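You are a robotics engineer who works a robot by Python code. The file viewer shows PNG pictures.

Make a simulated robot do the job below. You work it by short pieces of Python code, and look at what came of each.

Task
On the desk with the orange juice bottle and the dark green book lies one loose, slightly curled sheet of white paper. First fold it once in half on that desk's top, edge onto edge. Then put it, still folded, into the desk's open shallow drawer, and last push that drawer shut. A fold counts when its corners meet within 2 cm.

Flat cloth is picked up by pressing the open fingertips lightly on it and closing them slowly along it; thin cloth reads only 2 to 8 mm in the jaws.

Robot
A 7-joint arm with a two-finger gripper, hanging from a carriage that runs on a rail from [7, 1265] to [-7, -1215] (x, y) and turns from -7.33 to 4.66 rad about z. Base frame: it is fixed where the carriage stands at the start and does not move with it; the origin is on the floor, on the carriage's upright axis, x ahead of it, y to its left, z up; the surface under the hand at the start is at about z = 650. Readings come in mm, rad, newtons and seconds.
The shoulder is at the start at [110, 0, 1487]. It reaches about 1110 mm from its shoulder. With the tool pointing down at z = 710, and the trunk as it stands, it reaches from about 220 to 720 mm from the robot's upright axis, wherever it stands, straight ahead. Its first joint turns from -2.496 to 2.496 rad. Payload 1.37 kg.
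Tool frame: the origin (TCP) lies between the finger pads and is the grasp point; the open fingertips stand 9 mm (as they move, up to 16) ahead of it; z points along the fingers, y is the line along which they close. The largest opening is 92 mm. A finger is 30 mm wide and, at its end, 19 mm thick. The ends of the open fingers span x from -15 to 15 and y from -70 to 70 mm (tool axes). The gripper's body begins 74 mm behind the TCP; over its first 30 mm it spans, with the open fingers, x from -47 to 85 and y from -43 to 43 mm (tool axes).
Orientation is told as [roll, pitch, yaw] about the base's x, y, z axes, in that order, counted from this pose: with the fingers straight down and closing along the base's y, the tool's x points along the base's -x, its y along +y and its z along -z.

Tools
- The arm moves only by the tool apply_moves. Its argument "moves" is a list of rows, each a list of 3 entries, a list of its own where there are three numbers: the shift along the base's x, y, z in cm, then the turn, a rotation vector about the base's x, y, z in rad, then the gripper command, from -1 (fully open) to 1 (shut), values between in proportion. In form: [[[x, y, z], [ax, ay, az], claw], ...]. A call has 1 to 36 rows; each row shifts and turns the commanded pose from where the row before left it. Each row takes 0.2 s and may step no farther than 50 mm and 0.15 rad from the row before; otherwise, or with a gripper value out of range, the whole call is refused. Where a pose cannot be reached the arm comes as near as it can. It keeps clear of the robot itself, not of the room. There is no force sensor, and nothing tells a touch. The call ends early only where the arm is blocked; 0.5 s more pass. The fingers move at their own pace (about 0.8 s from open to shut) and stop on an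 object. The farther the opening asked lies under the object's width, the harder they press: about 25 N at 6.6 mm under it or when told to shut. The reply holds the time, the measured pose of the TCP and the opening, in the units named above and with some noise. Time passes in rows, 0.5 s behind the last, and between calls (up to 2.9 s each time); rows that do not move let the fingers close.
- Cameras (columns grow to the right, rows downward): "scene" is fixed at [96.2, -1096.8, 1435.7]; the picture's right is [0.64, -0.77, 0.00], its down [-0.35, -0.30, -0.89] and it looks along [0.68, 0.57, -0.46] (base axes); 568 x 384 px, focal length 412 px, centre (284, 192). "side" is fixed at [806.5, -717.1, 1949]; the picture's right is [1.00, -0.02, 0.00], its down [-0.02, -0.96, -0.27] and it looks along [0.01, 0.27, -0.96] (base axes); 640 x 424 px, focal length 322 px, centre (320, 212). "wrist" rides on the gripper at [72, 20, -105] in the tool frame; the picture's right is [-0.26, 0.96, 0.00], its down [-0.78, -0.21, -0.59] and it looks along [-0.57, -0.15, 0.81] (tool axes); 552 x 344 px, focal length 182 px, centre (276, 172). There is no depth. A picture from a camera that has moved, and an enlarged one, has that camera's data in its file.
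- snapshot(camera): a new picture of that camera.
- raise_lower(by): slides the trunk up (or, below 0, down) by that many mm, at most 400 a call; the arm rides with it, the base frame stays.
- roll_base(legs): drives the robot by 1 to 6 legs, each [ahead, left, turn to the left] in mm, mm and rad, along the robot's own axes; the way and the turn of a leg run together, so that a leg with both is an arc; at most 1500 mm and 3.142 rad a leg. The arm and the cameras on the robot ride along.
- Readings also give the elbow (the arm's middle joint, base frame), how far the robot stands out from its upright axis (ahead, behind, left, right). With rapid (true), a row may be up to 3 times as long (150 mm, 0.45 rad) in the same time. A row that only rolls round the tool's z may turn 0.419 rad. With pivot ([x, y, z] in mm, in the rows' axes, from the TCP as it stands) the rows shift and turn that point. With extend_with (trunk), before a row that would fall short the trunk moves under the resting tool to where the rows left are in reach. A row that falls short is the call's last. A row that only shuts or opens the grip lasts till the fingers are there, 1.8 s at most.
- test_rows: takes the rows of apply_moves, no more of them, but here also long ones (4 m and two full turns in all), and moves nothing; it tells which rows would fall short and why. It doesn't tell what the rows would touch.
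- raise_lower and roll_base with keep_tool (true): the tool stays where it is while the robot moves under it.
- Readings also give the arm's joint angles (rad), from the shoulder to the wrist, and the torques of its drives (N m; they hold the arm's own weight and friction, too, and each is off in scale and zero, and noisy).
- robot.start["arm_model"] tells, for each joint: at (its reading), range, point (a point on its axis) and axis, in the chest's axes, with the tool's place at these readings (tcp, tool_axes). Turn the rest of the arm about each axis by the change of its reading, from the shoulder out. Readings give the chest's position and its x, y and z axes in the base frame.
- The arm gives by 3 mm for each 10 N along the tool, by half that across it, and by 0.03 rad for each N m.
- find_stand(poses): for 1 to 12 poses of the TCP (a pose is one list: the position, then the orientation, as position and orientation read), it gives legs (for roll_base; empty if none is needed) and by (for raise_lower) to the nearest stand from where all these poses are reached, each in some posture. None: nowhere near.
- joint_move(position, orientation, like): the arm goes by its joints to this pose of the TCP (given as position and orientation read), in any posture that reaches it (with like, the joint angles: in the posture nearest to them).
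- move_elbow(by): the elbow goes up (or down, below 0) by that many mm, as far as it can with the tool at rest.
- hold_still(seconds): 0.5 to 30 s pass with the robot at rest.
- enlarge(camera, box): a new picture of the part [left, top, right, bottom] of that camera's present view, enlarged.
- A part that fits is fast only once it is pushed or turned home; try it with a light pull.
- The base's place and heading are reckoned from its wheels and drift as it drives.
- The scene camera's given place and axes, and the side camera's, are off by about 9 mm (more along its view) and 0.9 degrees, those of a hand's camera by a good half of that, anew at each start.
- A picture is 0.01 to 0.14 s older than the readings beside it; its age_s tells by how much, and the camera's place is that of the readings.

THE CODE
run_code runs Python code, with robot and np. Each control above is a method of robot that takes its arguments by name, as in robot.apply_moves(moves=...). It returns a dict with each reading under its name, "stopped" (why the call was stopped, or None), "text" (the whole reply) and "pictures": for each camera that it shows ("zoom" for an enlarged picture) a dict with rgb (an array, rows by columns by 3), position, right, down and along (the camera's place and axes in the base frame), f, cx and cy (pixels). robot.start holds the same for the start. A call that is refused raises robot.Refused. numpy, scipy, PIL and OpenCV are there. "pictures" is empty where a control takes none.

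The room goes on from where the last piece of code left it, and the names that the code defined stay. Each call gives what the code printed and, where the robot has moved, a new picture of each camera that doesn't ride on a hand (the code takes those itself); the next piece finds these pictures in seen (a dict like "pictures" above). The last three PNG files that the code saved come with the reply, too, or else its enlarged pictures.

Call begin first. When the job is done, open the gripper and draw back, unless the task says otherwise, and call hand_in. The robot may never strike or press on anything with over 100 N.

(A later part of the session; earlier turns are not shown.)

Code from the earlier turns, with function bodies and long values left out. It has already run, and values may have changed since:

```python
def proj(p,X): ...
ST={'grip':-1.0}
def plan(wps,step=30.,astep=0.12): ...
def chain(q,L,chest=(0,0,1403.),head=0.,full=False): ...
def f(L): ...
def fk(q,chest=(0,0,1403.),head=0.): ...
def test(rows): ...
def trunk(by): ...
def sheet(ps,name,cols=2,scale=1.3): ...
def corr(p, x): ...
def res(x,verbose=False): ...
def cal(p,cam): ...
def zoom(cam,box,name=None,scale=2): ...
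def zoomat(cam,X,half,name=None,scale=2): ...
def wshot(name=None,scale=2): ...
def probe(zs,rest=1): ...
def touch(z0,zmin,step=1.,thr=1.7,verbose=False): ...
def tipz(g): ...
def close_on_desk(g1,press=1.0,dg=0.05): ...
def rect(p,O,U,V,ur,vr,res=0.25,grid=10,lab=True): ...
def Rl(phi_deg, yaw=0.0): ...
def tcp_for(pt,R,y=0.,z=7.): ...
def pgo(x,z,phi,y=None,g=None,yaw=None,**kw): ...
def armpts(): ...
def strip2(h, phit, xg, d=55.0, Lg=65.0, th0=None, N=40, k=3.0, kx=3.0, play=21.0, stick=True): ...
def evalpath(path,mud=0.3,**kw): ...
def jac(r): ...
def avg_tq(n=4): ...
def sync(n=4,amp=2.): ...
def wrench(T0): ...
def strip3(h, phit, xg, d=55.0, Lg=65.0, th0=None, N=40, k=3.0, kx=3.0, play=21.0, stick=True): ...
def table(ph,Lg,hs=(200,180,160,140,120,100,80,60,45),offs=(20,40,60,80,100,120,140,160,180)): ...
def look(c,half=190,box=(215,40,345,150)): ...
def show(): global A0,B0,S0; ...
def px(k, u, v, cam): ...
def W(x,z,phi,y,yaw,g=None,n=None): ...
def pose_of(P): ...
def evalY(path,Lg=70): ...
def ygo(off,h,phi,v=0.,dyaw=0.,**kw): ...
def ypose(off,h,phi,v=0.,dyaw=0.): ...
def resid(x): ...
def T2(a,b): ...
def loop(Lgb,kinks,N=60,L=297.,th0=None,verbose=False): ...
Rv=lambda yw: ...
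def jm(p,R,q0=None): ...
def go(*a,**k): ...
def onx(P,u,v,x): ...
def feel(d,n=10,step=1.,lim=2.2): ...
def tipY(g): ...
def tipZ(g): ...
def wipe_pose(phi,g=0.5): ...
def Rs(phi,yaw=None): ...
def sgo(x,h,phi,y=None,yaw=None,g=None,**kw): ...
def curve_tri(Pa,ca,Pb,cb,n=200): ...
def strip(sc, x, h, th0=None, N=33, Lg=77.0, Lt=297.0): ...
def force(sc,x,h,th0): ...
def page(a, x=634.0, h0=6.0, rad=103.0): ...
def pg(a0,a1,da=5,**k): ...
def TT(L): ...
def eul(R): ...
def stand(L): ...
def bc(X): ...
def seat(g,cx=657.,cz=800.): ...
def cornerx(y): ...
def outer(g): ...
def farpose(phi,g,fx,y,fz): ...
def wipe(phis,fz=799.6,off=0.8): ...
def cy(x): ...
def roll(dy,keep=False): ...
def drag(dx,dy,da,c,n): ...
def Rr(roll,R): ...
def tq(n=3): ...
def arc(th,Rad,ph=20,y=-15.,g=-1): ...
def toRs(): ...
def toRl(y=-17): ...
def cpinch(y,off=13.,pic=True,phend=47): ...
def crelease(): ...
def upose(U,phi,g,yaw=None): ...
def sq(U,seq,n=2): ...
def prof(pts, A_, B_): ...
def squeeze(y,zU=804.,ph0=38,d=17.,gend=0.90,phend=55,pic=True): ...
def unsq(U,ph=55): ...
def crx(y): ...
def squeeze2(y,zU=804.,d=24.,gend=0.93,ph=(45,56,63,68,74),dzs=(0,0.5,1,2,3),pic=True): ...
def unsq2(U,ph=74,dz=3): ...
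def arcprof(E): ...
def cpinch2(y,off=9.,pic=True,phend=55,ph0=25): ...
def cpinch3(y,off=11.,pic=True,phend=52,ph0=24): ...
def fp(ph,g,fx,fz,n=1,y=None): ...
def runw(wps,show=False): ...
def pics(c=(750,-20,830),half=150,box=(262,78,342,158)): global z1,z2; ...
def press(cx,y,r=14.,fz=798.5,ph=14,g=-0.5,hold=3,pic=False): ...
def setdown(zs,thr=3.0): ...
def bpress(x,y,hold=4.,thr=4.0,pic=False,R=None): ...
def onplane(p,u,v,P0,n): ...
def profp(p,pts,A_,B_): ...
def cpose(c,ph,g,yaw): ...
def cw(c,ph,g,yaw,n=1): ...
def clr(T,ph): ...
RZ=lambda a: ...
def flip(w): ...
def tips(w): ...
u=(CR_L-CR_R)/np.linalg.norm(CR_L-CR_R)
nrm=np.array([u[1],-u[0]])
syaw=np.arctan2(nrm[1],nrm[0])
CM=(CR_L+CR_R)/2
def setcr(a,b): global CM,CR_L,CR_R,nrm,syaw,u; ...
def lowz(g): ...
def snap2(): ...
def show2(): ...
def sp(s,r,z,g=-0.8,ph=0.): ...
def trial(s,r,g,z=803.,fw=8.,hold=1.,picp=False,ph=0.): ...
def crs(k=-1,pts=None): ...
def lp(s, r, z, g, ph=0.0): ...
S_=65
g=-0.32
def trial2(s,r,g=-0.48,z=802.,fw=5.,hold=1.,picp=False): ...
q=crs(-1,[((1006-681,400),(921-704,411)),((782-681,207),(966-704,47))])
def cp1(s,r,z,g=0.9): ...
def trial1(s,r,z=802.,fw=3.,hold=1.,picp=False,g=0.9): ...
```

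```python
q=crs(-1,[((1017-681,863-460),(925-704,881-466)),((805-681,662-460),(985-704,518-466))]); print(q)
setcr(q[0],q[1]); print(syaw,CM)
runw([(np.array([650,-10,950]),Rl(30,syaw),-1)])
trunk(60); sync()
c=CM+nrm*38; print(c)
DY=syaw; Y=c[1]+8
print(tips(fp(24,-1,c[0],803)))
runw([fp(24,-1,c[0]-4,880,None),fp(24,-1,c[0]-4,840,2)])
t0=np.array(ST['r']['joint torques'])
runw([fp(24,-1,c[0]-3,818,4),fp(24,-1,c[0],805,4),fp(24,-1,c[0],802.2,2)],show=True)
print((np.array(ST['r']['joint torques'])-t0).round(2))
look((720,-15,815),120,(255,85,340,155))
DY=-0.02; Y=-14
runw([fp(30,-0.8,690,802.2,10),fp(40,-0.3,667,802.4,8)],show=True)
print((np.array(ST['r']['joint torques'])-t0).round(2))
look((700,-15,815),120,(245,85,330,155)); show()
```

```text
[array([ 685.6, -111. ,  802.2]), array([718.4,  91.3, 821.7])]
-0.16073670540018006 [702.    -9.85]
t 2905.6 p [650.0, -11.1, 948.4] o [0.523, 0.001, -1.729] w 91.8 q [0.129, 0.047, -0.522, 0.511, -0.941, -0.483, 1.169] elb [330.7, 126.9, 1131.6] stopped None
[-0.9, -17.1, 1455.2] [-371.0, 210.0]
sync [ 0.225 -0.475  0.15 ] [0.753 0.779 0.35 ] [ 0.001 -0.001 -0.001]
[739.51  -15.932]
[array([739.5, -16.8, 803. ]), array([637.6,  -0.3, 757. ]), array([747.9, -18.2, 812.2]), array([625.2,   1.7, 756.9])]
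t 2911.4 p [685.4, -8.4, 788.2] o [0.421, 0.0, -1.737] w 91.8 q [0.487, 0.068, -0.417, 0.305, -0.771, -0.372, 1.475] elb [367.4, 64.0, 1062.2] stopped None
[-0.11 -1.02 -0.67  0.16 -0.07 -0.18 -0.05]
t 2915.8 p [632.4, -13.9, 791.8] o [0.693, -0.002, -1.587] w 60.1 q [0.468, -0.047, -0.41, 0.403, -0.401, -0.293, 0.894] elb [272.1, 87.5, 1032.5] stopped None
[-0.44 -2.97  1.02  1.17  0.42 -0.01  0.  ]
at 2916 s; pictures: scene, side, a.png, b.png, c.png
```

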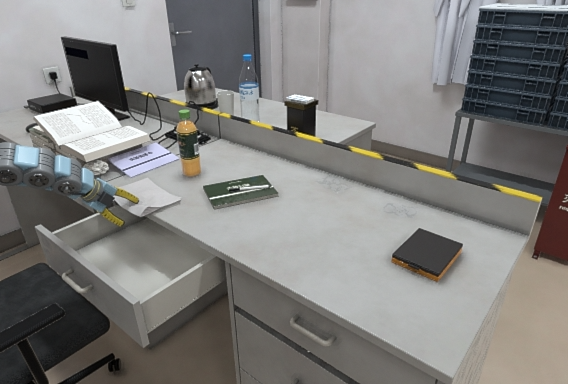

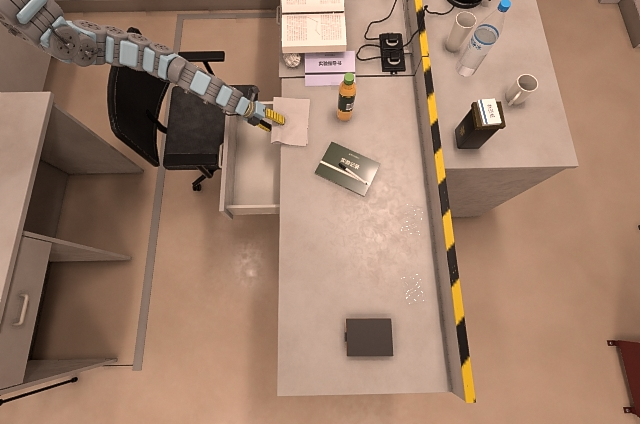

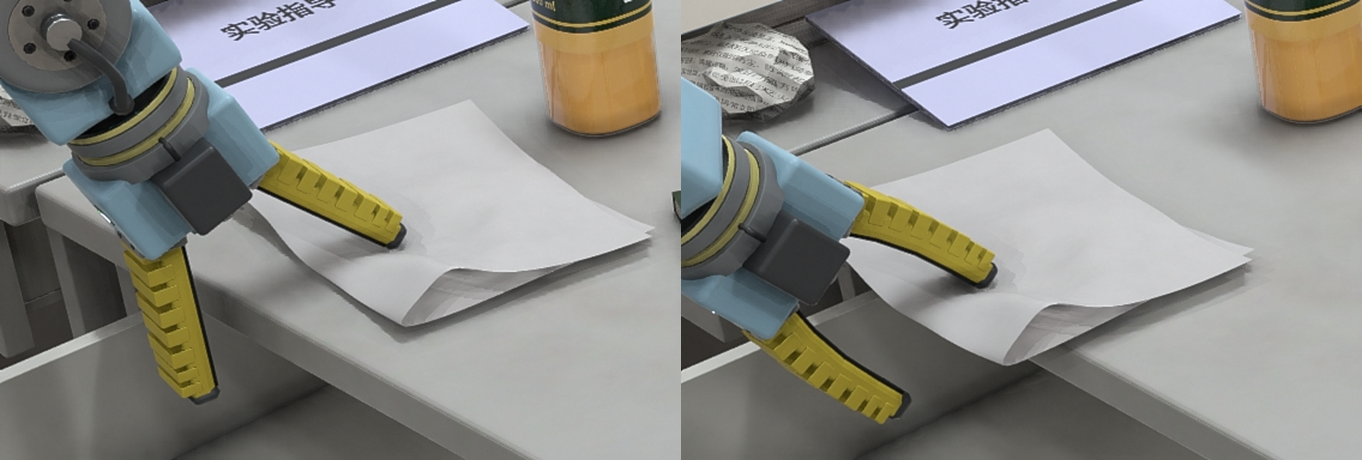

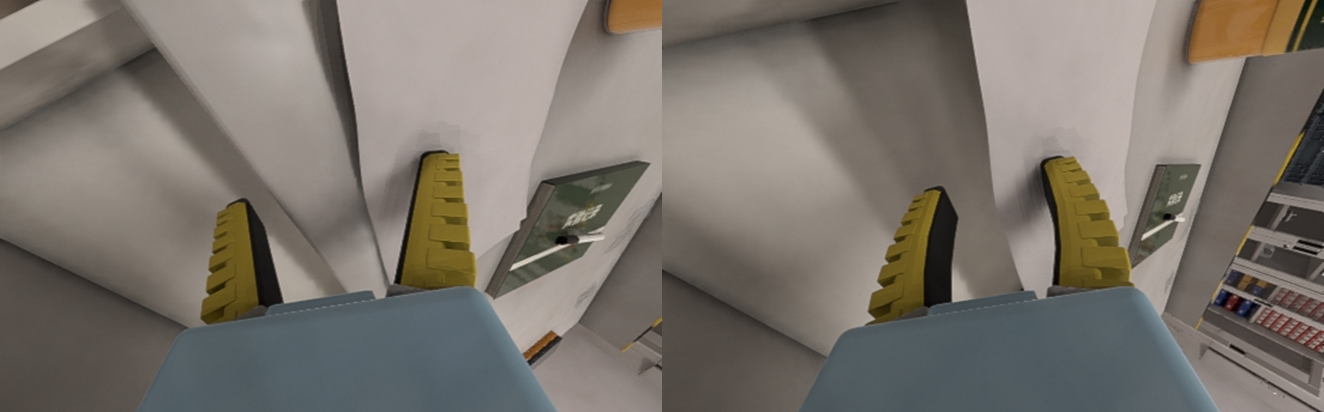

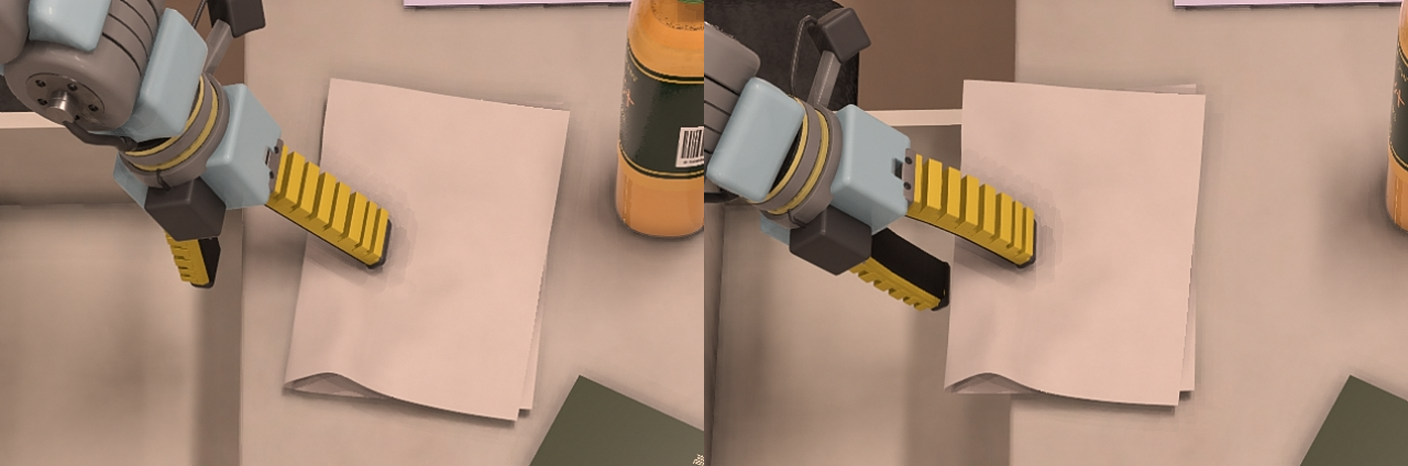

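```python
runw([fp(48,0.15,665,802.6,3),fp(56,0.4,663,803,2),fp(63,0.62,660,804,2),fp(68,0.8,657,805,2),fp(72,0.92,656,806,2),fp(72,0.92,656,806,1)],show=True)
print((np.array(ST['r']['joint torques'])-t0).round(2))
look((690,-15,815),120,(245,85,330,155))
runw([fp(72,0.92,654,818,2),fp(72,0.92,654,870,4)],show=True)
look((690,-15,860),130,(240,70,340,155)); show()
```

```text
t 2918.9 p [648.9, -11.9, 806.2] o [1.257, 0.0, -1.591] w 3.0 q [0.021, -0.031, -0.042, 0.34, 0.67, -0.003, 0.813] elb [192.9, -3.1, 952.1] stopped None
[ 0.21 -2.83  6.7   3.13 -0.27  0.4  -0.02]
t 2920.6 p [646.5, -16.0, 871.4] o [1.255, 0.0, -1.593] w 3.0 q [0.204, -0.068, -0.175, 0.421, 0.469, -0.106, 0.707] elb [185.9, 43.4, 978.1] stopped None
at 2921 s; pictures: scene, side, a.png, b.png, c.png
```

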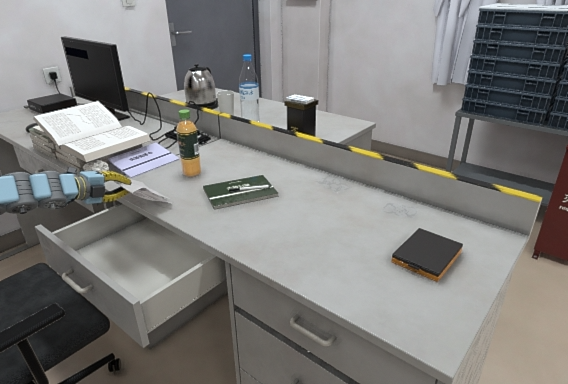

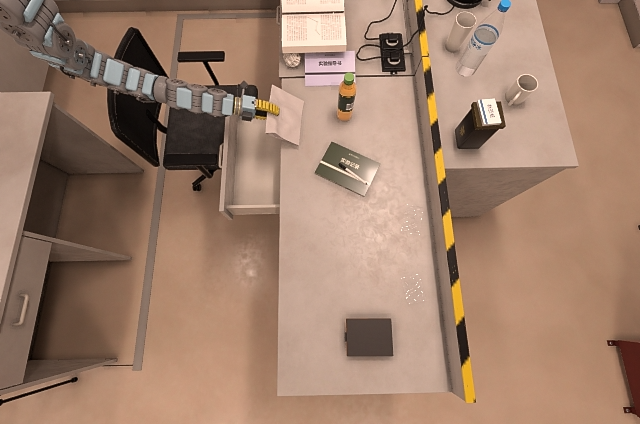

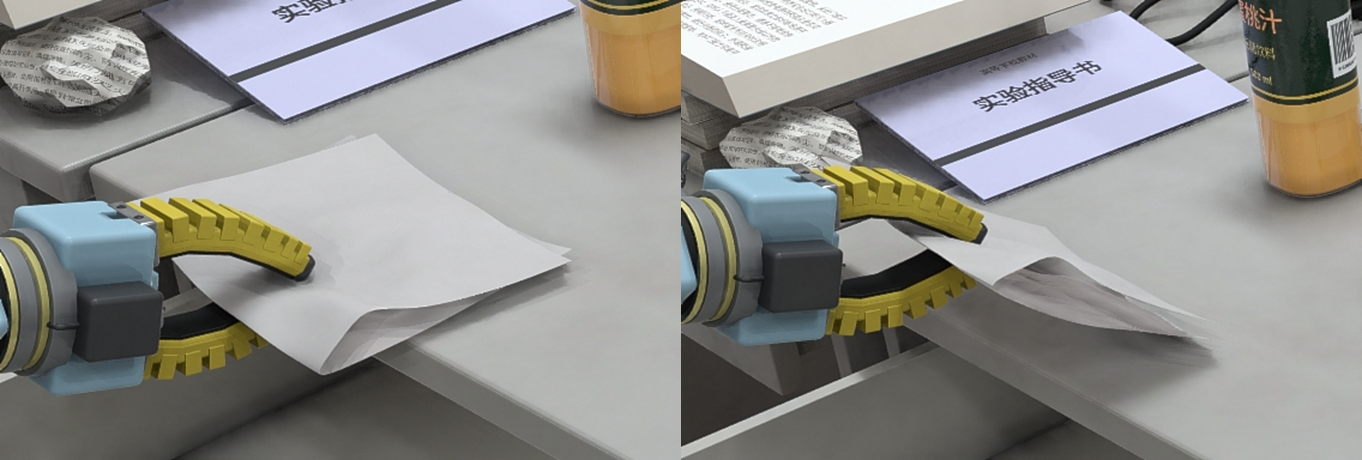

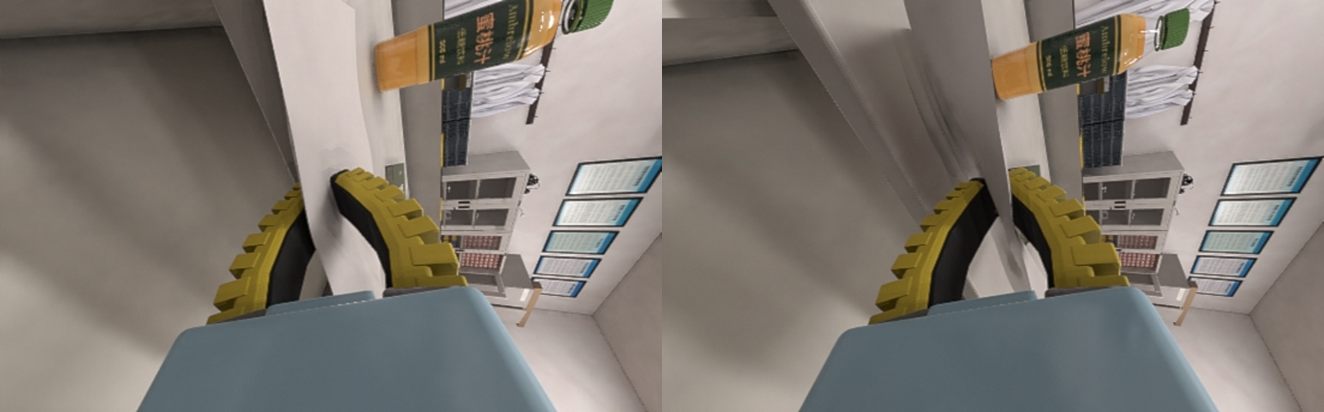

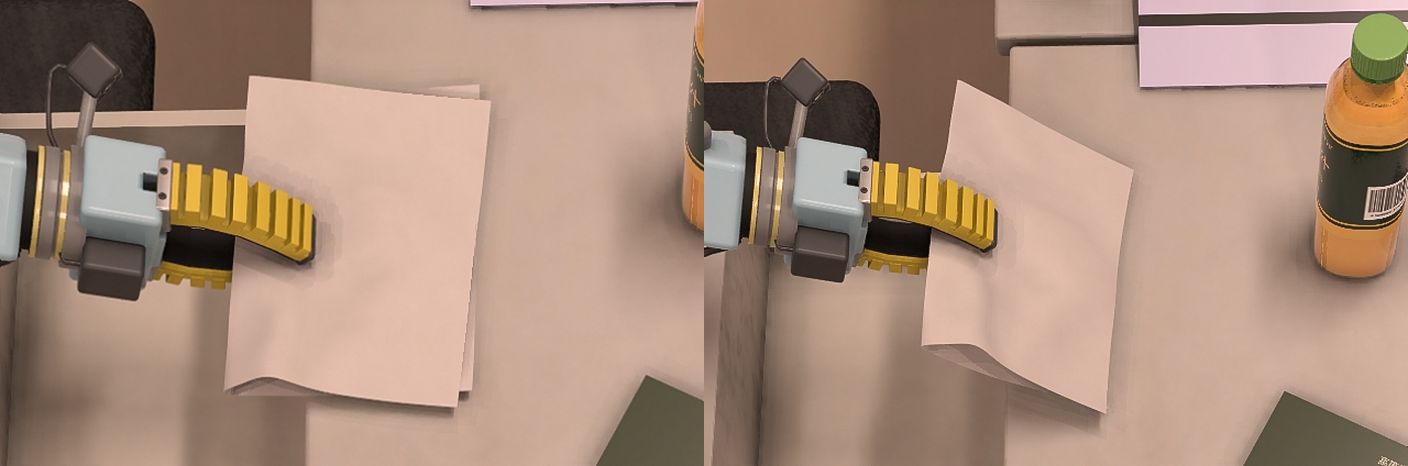

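```python
runw([(np.array([660,-20,920]),Rl(50,DY),0.92,6)])
trunk(100)
runw([(np.array([670,-30,975]),Rl(8,DY),0.92,10)],show=True)
look((690,-25,910),150,(245,60,345,150))
R_=Rl(8,DY)
runw([(np.array([670,-30,975]),R_@RZ(-np.pi*k/4),0.92,7) for k in (1,2,3,4)],show=True)
look((690,-25,910),150,(245,60,345,150)); show()
```

```text
t 2924.8 p [660.6, -19.7, 920.8] o [0.866, 0.003, -1.593] w 3.0 q [0.476, -0.047, -0.4, 0.405, -0.215, -0.251, 0.775] elb [273.3, 85.6, 1126.9] stopped None
[-0.2, -18.6, 1551.3] [-471.0, 110.0]
t 2927.4 p [668.4, -30.1, 973.6] o [0.14, 0.0, -1.586] w 3.0 q [0.457, 0.129, -0.45, 0.351, -0.81, -0.572, 1.251] elb [417.8, 45.6, 1224.2] stopped None
t 2934.4 p [669.2, -28.5, 974.2] o [-0.134, 0.006, 1.561] w 3.0 q [0.15, 0.148, -0.183, 0.4, -0.351, -0.635, -1.74] elb [414.7, 9.9, 1186.7] stopped None
at 2935 s; pictures: scene, side, a.png, b.png, c.png
```

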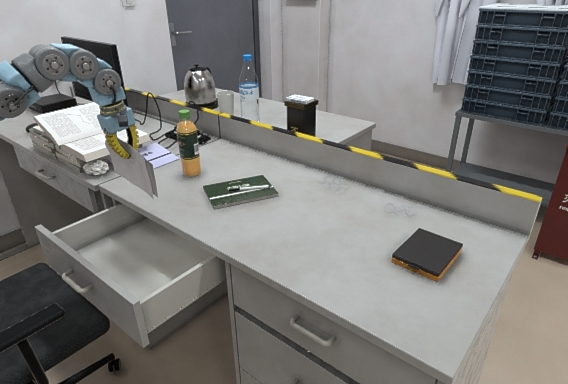

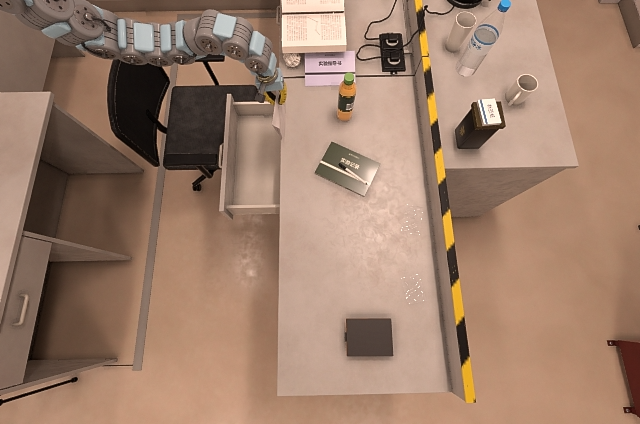

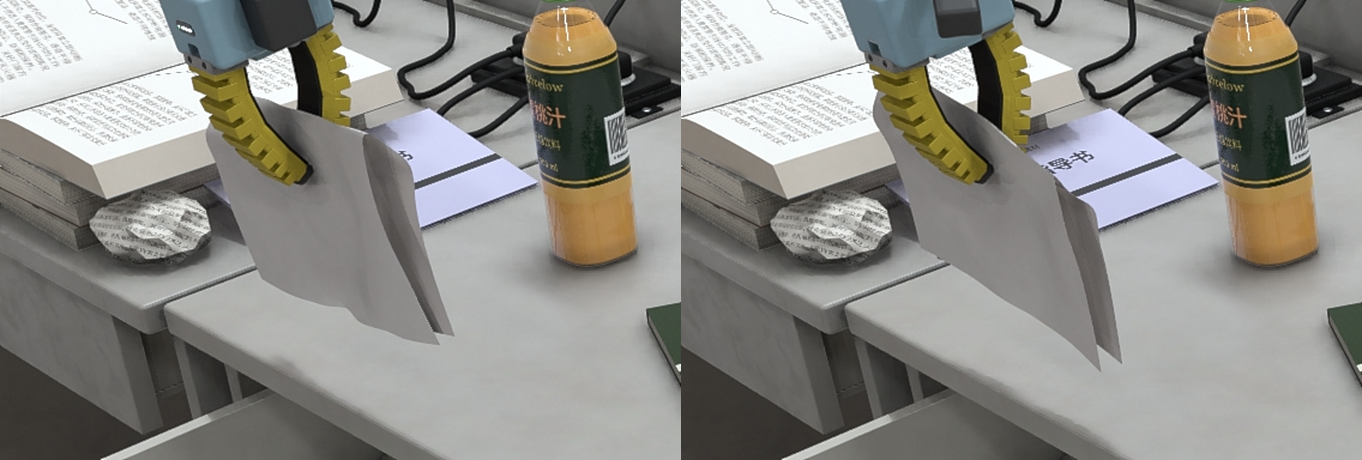

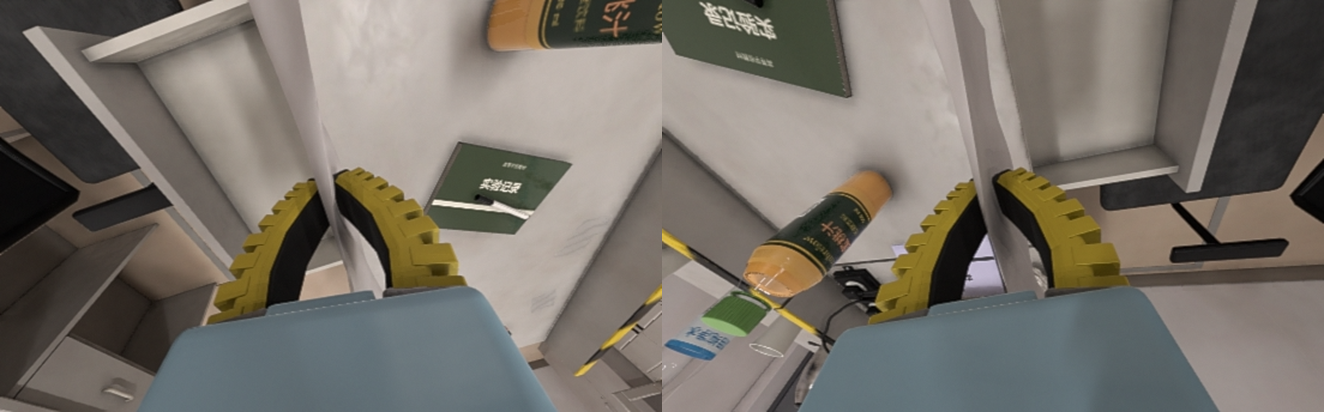

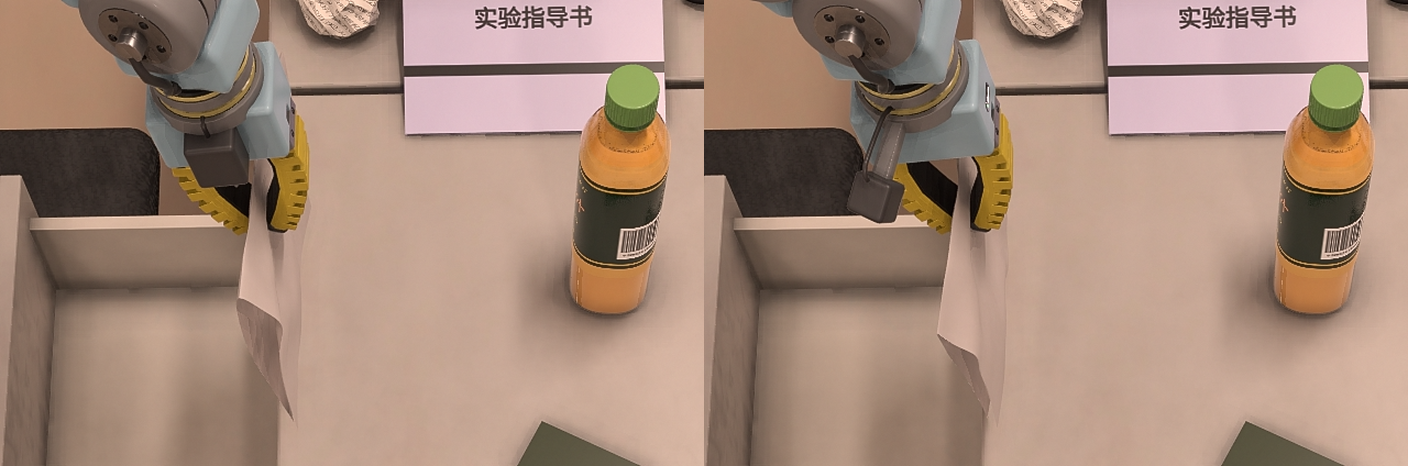

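```python
runw([flip((np.array([690,-20,935]),Rl(50,DY),0.92,10))])
trunk(-95)
Y=-14
runw([flip(fp(68,0.92,690,880,4)),flip(fp(72,0.92,662,840,4)),flip(fp(72,0.92,655,820,3)),flip(fp(72,0.92,655,807,3))],show=True)
look((690,-15,815),120,(245,85,330,155))
t0=np.array(ST['r']['joint torques'])
runw([flip(fp(68,0.8,657,805,2)),flip(fp(63,0.62,660,804,2)),flip(fp(56,0.4,663,803,2)),flip(fp(48,0.15,665,802.6,2)),flip(fp(40,-0.3,667,802.4,3))],show=True)
print((np.array(ST['r']['joint torques'])-t0).round(2))
look((690,-15,815),120,(245,85,330,155)); show()
```

```text
t 2939.6 p [690.0, -19.2, 934.9] o [-0.87, 0.005, 1.553] w 3.0 q [0.103, 0.007, -0.229, 0.501, -0.244, -0.382, -1.888] elb [284.7, 49.5, 1039.1] stopped None
[-0.6, -17.9, 1460.9] [-376.0, 205.0]
t 2942.9 p [646.8, -14.9, 807.6] o [-1.258, 0.001, 1.55] w 3.0 q [0.012, -0.031, -0.035, 0.335, 0.199, 0.003, -1.845] elb [191.3, -4.9, 959.4] stopped None
t 2946.0 p [631.8, -15.6, 792.2] o [-0.695, 0.0, 1.552] w 60.5 q [0.22, -0.021, -0.227, 0.424, -0.234, -0.318, -1.915] elb [253.3, 50.9, 1002.3] stopped None
[-0.84 -0.13 -3.03 -3.25  0.42 -0.29  0.01]
at 2946 s; pictures: scene, side, a.png, b.png, c.png
```

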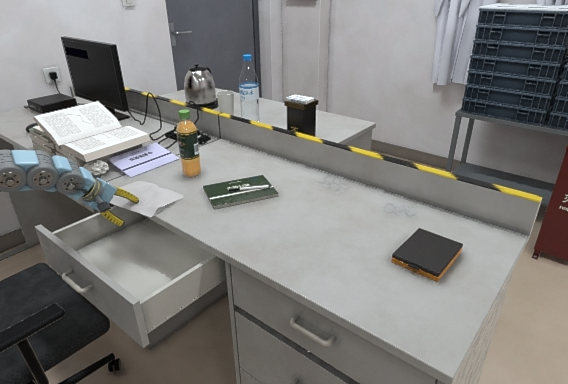

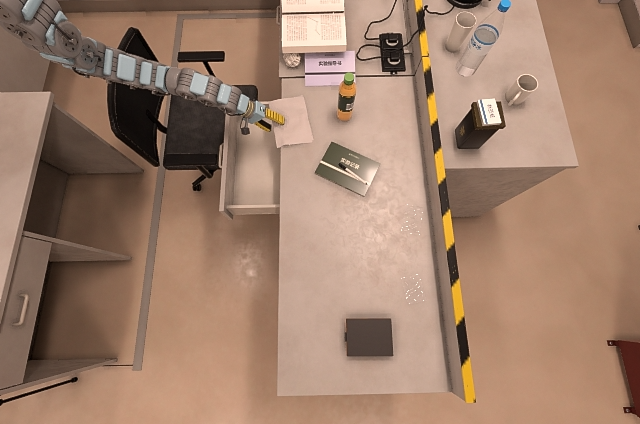

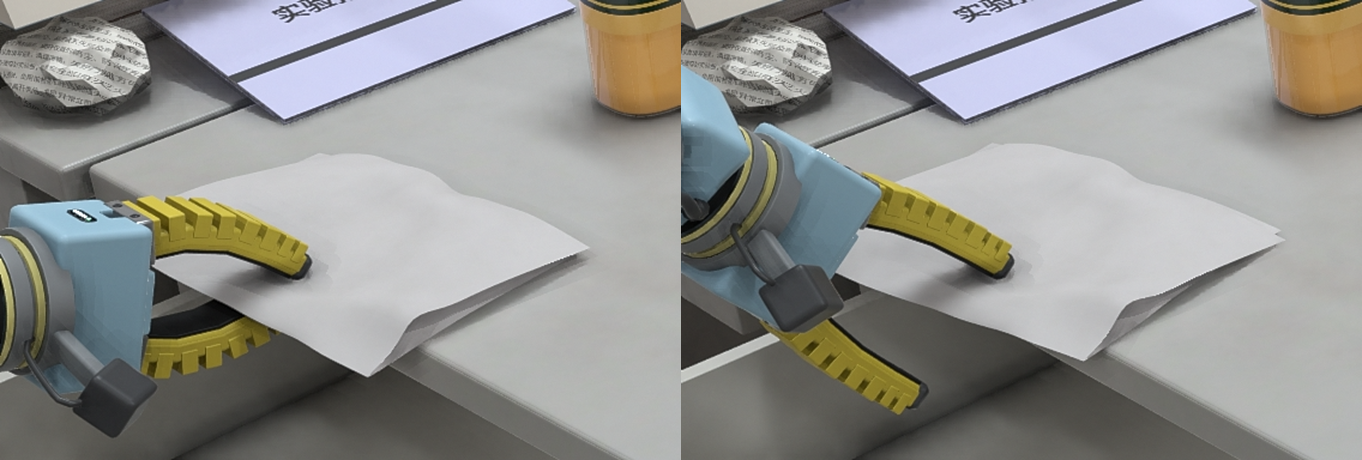

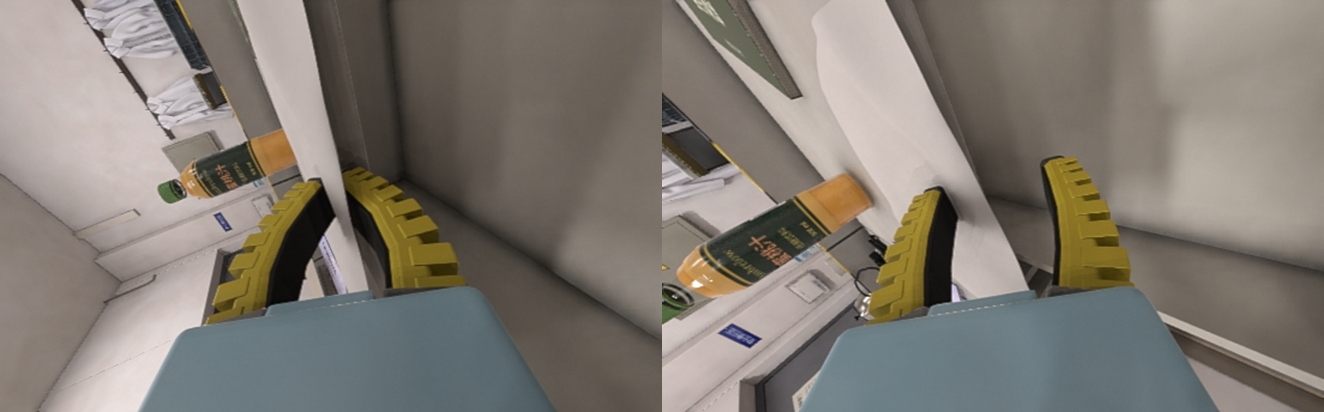

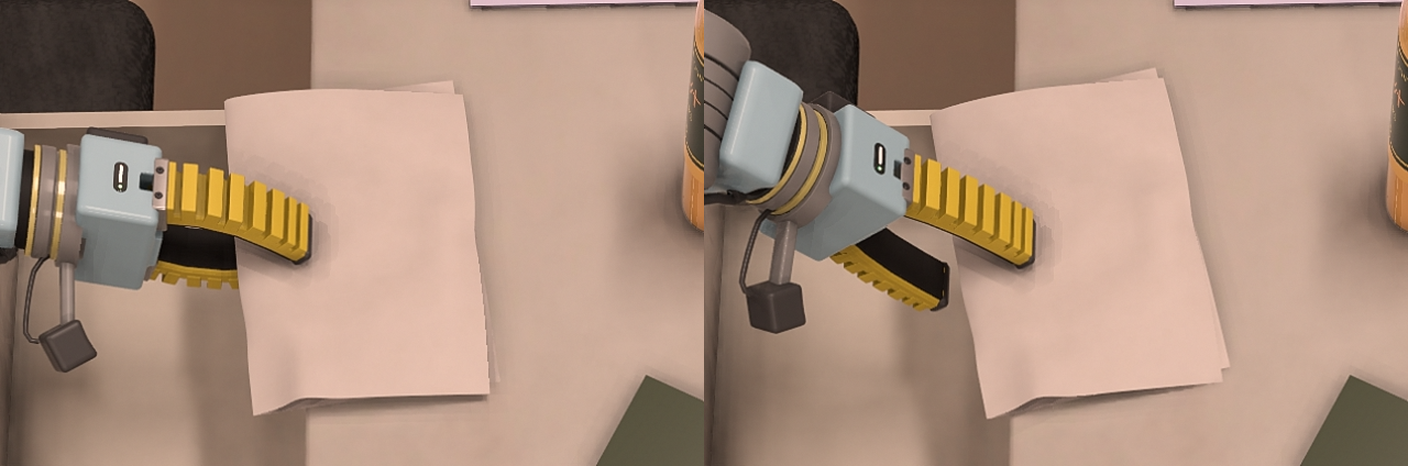

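```python
runw([flip(fp(32,-0.8,680,802.2,4))])
DY=-0.17
runw([flip(fp(26,-1,722,802.0,12))],show=True)
print((np.array(ST['r']['joint torques'])-t0).round(2))
snap2()
runw([flip(fp(26,-1,722,812,5)),flip(fp(26,-1,720,845,10)),flip(fp(26,-1,700,900,2)),flip(fp(30,-1,640,960,3))])
robot.hold_still(seconds=1); snap2(); show2()
```

```text
t 2950.5 p [668.4, -14.8, 787.7] o [-0.452, 0.0, 1.406] w 90.9 q [0.227, 0.065, -0.253, 0.363, -0.485, -0.401, -1.6] elb [335.7, 46.3, 1033.6] stopped None
[-0.3   3.27 -3.71 -1.41  0.2  -0.77 -0.01]
at 2956 s; pictures: scene, side, a.png, c.png
```

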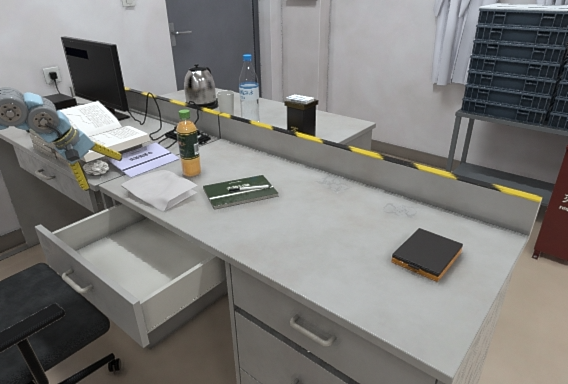

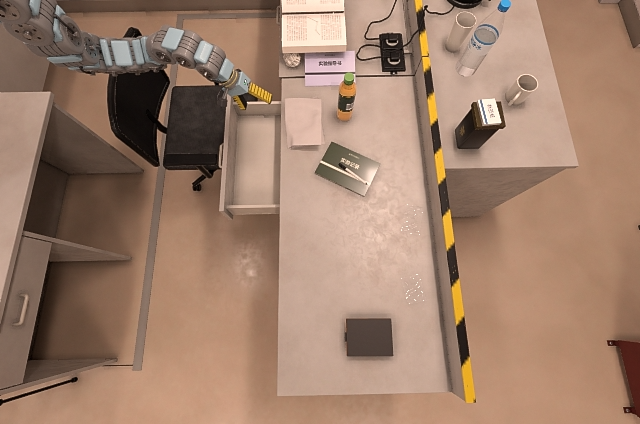

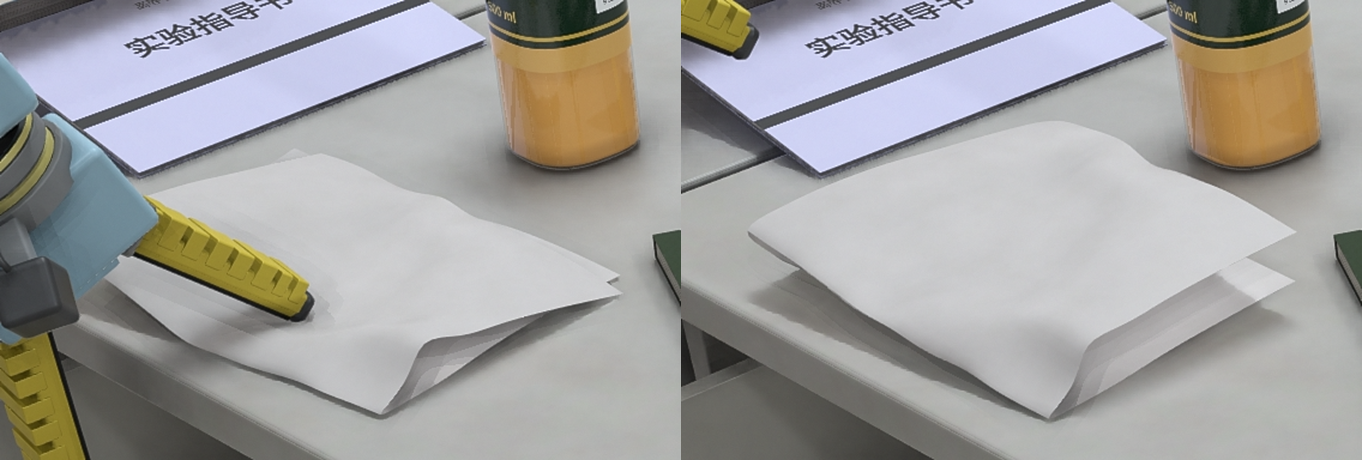

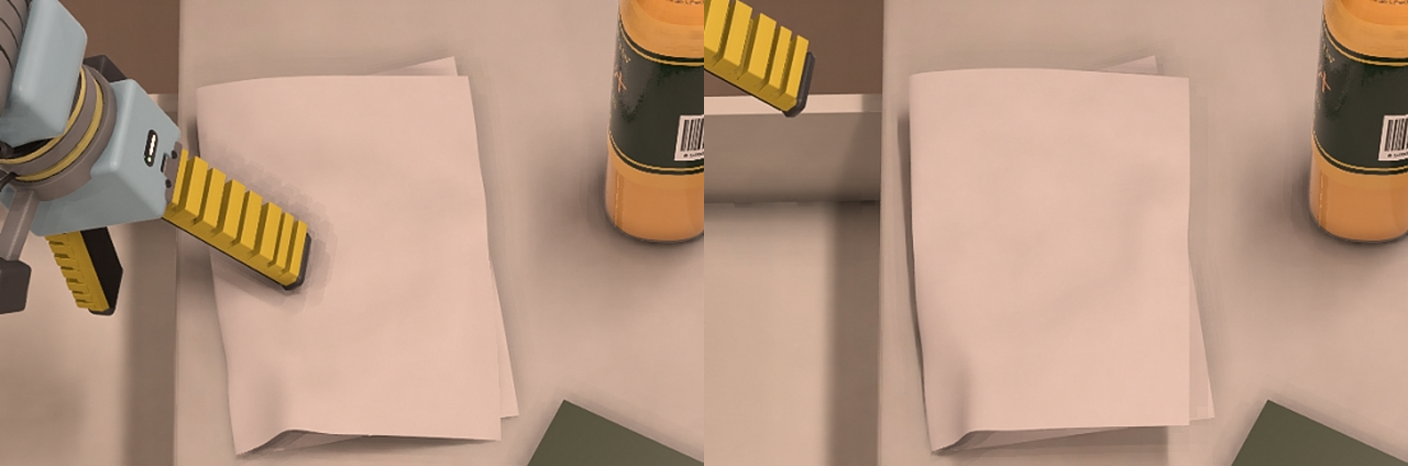

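```python
z1=zoomat('scene',[715,-120,820],45,'z1.png')
runw([flip((np.array([735,-75,900]),Rl(50,0.25),0.9,None))],show=True)
w1=wshot('w.png')
c=proj(w1,[712,-125,820]); print(c)
wz=zoom('wrist',[max(0,c[0]-110),max(0,c[1]-68),max(0,c[0]-110)+220,max(0,c[1]-68)+137],'wz.png')
```

```text
t 2957.7 p [733.8, -75.9, 899.6] o [-0.869, 0.002, 1.816] w 6.9 q [0.438, 0.063, -0.195, 0.412, 0.19, -0.393, -2.353] elb [340.2, -33.0, 1036.7] stopped None
[386.035  68.791]
at 2958 s; pictures: scene, side, z1.png, w.png, wz.png
```

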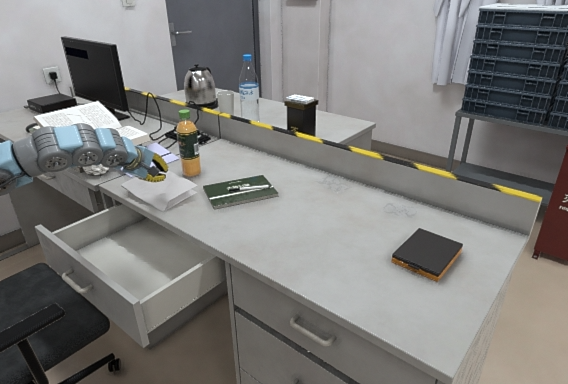

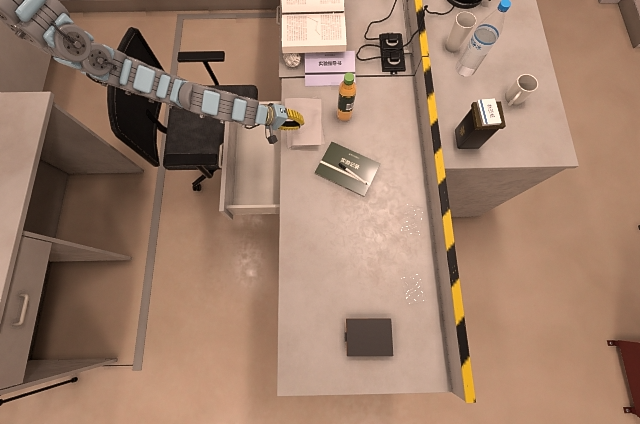

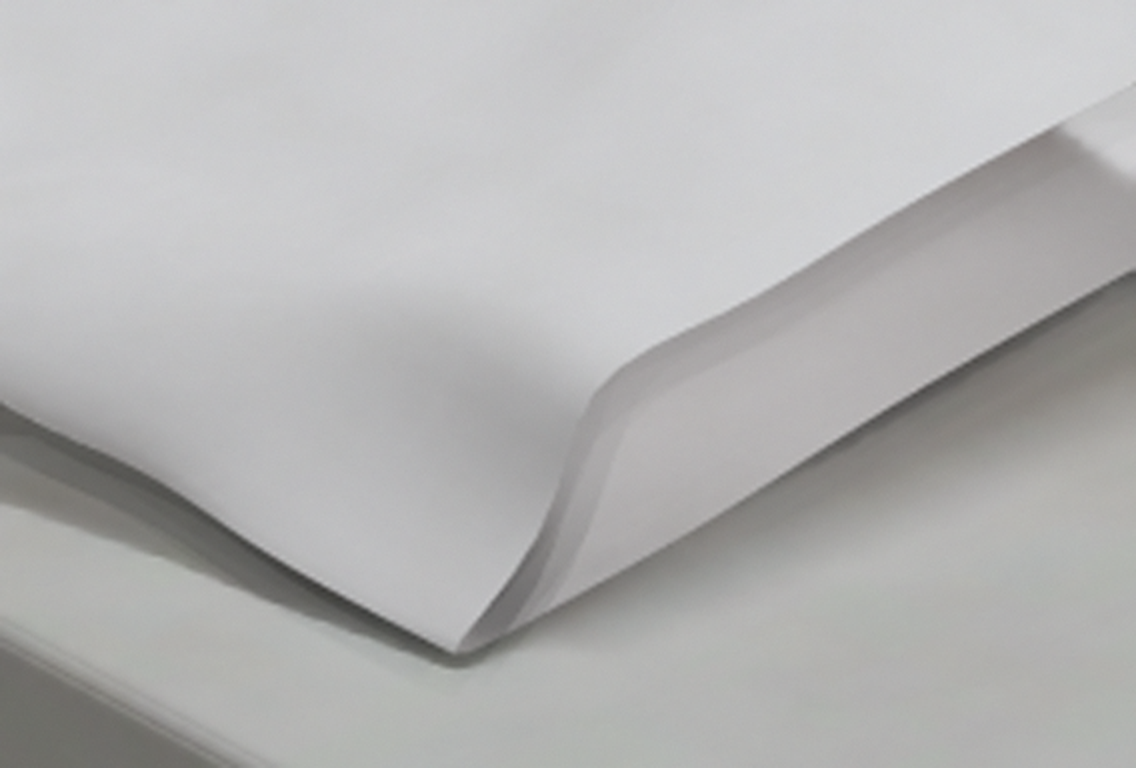

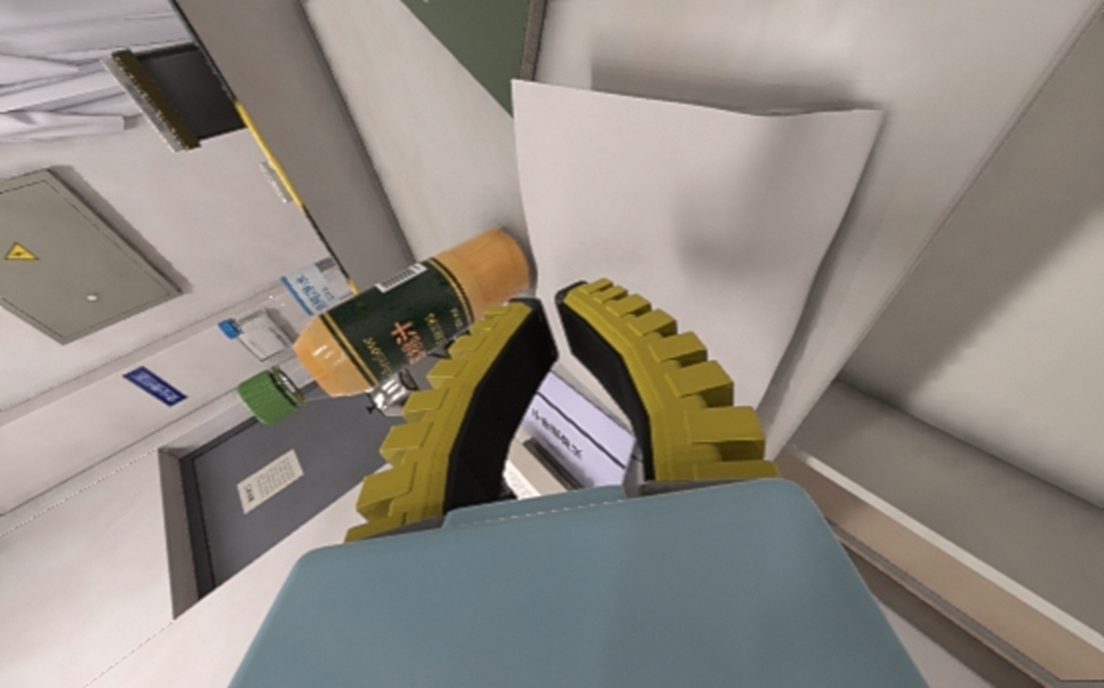

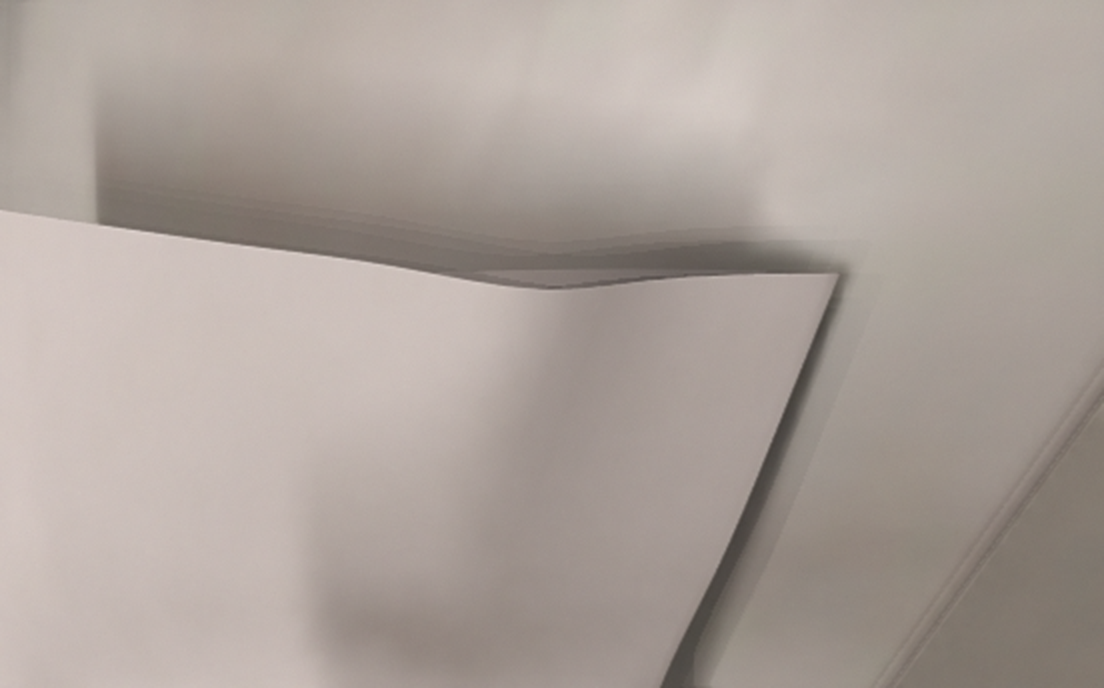

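```python
q=crs(-1,[((1048-681,419),(937-704,455)),((748-681,233),(909-704,75))]); print(q)
setcr(q[0],q[1]); print(syaw,CM)
DY=-0.02
runw([flip((np.array([620,-30,960]),Rl(50,DY),0.9,None))])
toRs()
def press2(s,r,z=802.3,g=-0.8,hold=15.,fw=3.,pic=True,away=False):
    runw([(*sp(s,r-fw,875,g),None),(*sp(s,r-fw,845,g),2),(*sp(s,r-fw*0.6,818,g),4),(*sp(s,r,z+2,g),4),(*sp(s,r,z,g),1)])
    robot.hold_still(seconds=hold)
    if pic: snap2()
    runw([(*sp(s,r,810,g),4),(*sp(s,r-fw*0.5,845,g),8),(*sp(s,r-fw,875,g),2)]+([(np.array([610,-20,950]),Rs(10,syaw),g)] if away else []))
    if away: robot.hold_still(seconds=1); snap2()
press2(0,22,away=True); show2()
```

```text
[array([ 689.8, -129.9,  798.5]), array([679.1,  74.2, 827. ])]
0.05237733204536163 [684.45 -27.85]
like [-0.06 -0.12 -0.01  0.64 -0.05 -0.41  0.03] 0.0
t 2964.7 p [569.3, -17.6, 980.0] o [0.005, -0.962, -0.023] w 92.3 q [-0.059, -0.117, -0.009, 0.637, -0.052, -0.41, 0.033] elb [155.0, -14.0, 1023.4] stopped None
sync [0.625 0.125 0.3  ] [0.576 0.444 0.495] [-0.    -0.002  0.001]
!! time: 2987.8
position: [705.4, -26.4, 813.9]
orientation: [-0.001, 0.004, 0.053]
width: 88.3
joint angles: [-0.047, 0.244, 0.023, 0.23, 0.031, -0.552, -0.058]
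joint torques: [-0.25, 18.51, -0.18, 3.95, -0.13, -0.26, -0.04]
elbow: [481.7, -25.8, 1106.7]
joints allow a turn about the tool's z of: [2.967, -2.967]
trunk travel left (down, up): [-375.0, 206.0]
robot x, y, heading: [0.6, -15.5, -0.022]
stands out: [761.0, 140.0, 100.0, 123.0]
chest position: [0.8, -17.5, 1458.4]
chest axes: [[0.9997, -0.0241, 0.0002], [0.0241, 0.9997, 0.0], [-0.0002, 0.0, 1.0]]
stopped in row 1: the arm was blocked; the commanded pose is now the measured one
Traceback (most recent call last):
  File "code382", line 12, in <module>
    press2(0,22,away=True); show2()
    ~~~~~~^^^^^^^^^^^^^^^^
  File "code382", line 10, in press2
    runw([(*sp(s,r,810,g),4),(*sp(s,r-fw*0.5,845,g),8),(*sp(s,r-fw,875,g),2)]+([(np.array([610,-20,950]),Rs(10,syaw),g)] if away else []))
    ~~~~^^^^^^^^^^^^^^^^^^^^^^^^^^^^^^^^^^^^^^^^^^^^^^^^^^^^^^^^^^^^^^^^^^^^^^^^^^^^^^^^^^^^^^^^^^^^^^^^^^^^^^^^^^^^^^^^^^^^^^^^^^^^^^^^^^
  File "code288", line 9, in runw
    if ST['bad']: raise RuntimeError
                  ^^^^^^^^^^^^^^^^^^
RuntimeError
at 2988 s; pictures: scene, side, 4891_zoom.png, 4892_zoom.png
```

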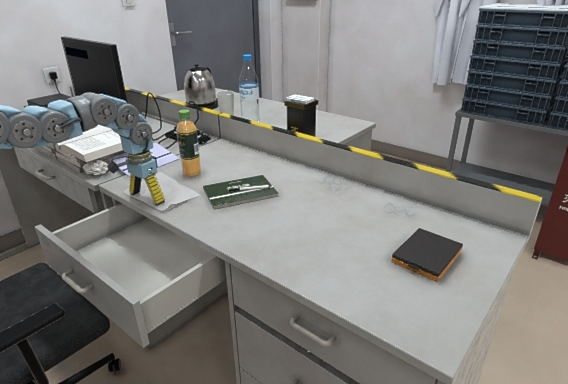

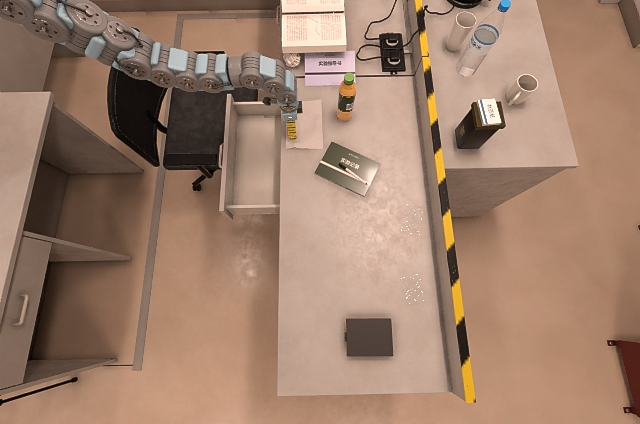

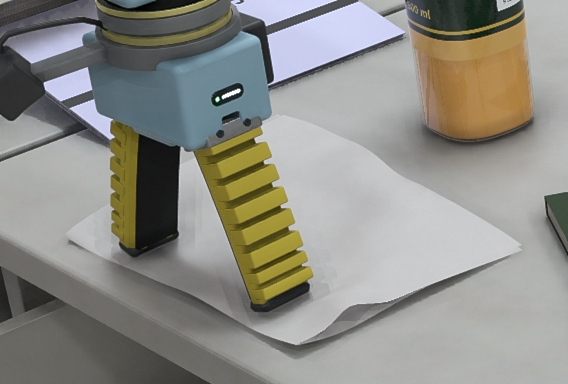

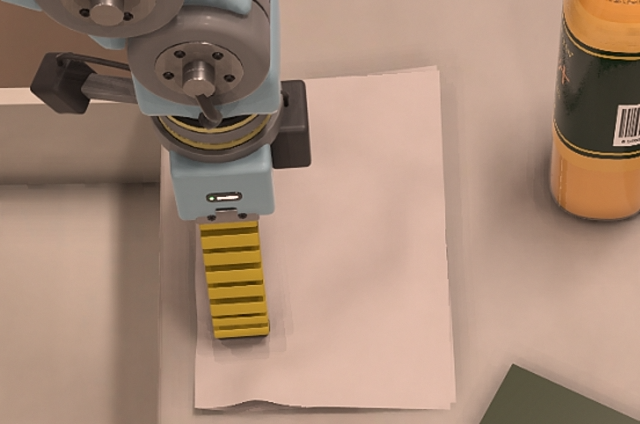

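```python
ST['bad']=False
for i in range(3):
    r=robot.hold_still(seconds=0.5); print(r['position'],r['width'],r['joint torques'],r['stopped'])
pics((750,-25,815),110,(272,90,330,155)); w=wshot('w.png')
```

```text
[705.5, -26.3, 814.2] 82.9 [-0.04, 16.0, -0.08, 1.77, -0.13, -0.46, -0.05] None
[705.4, -26.2, 814.3] 82.9 [0.21, 15.41, -0.28, 1.0, -0.07, -0.52, -0.08] None
[705.4, -26.2, 814.3] 82.9 [0.19, 15.47, 0.02, 1.21, -0.07, -0.56, -0.07] None
at 2990 s; pictures: scene, side, z1.png, z2.png, w.png
```

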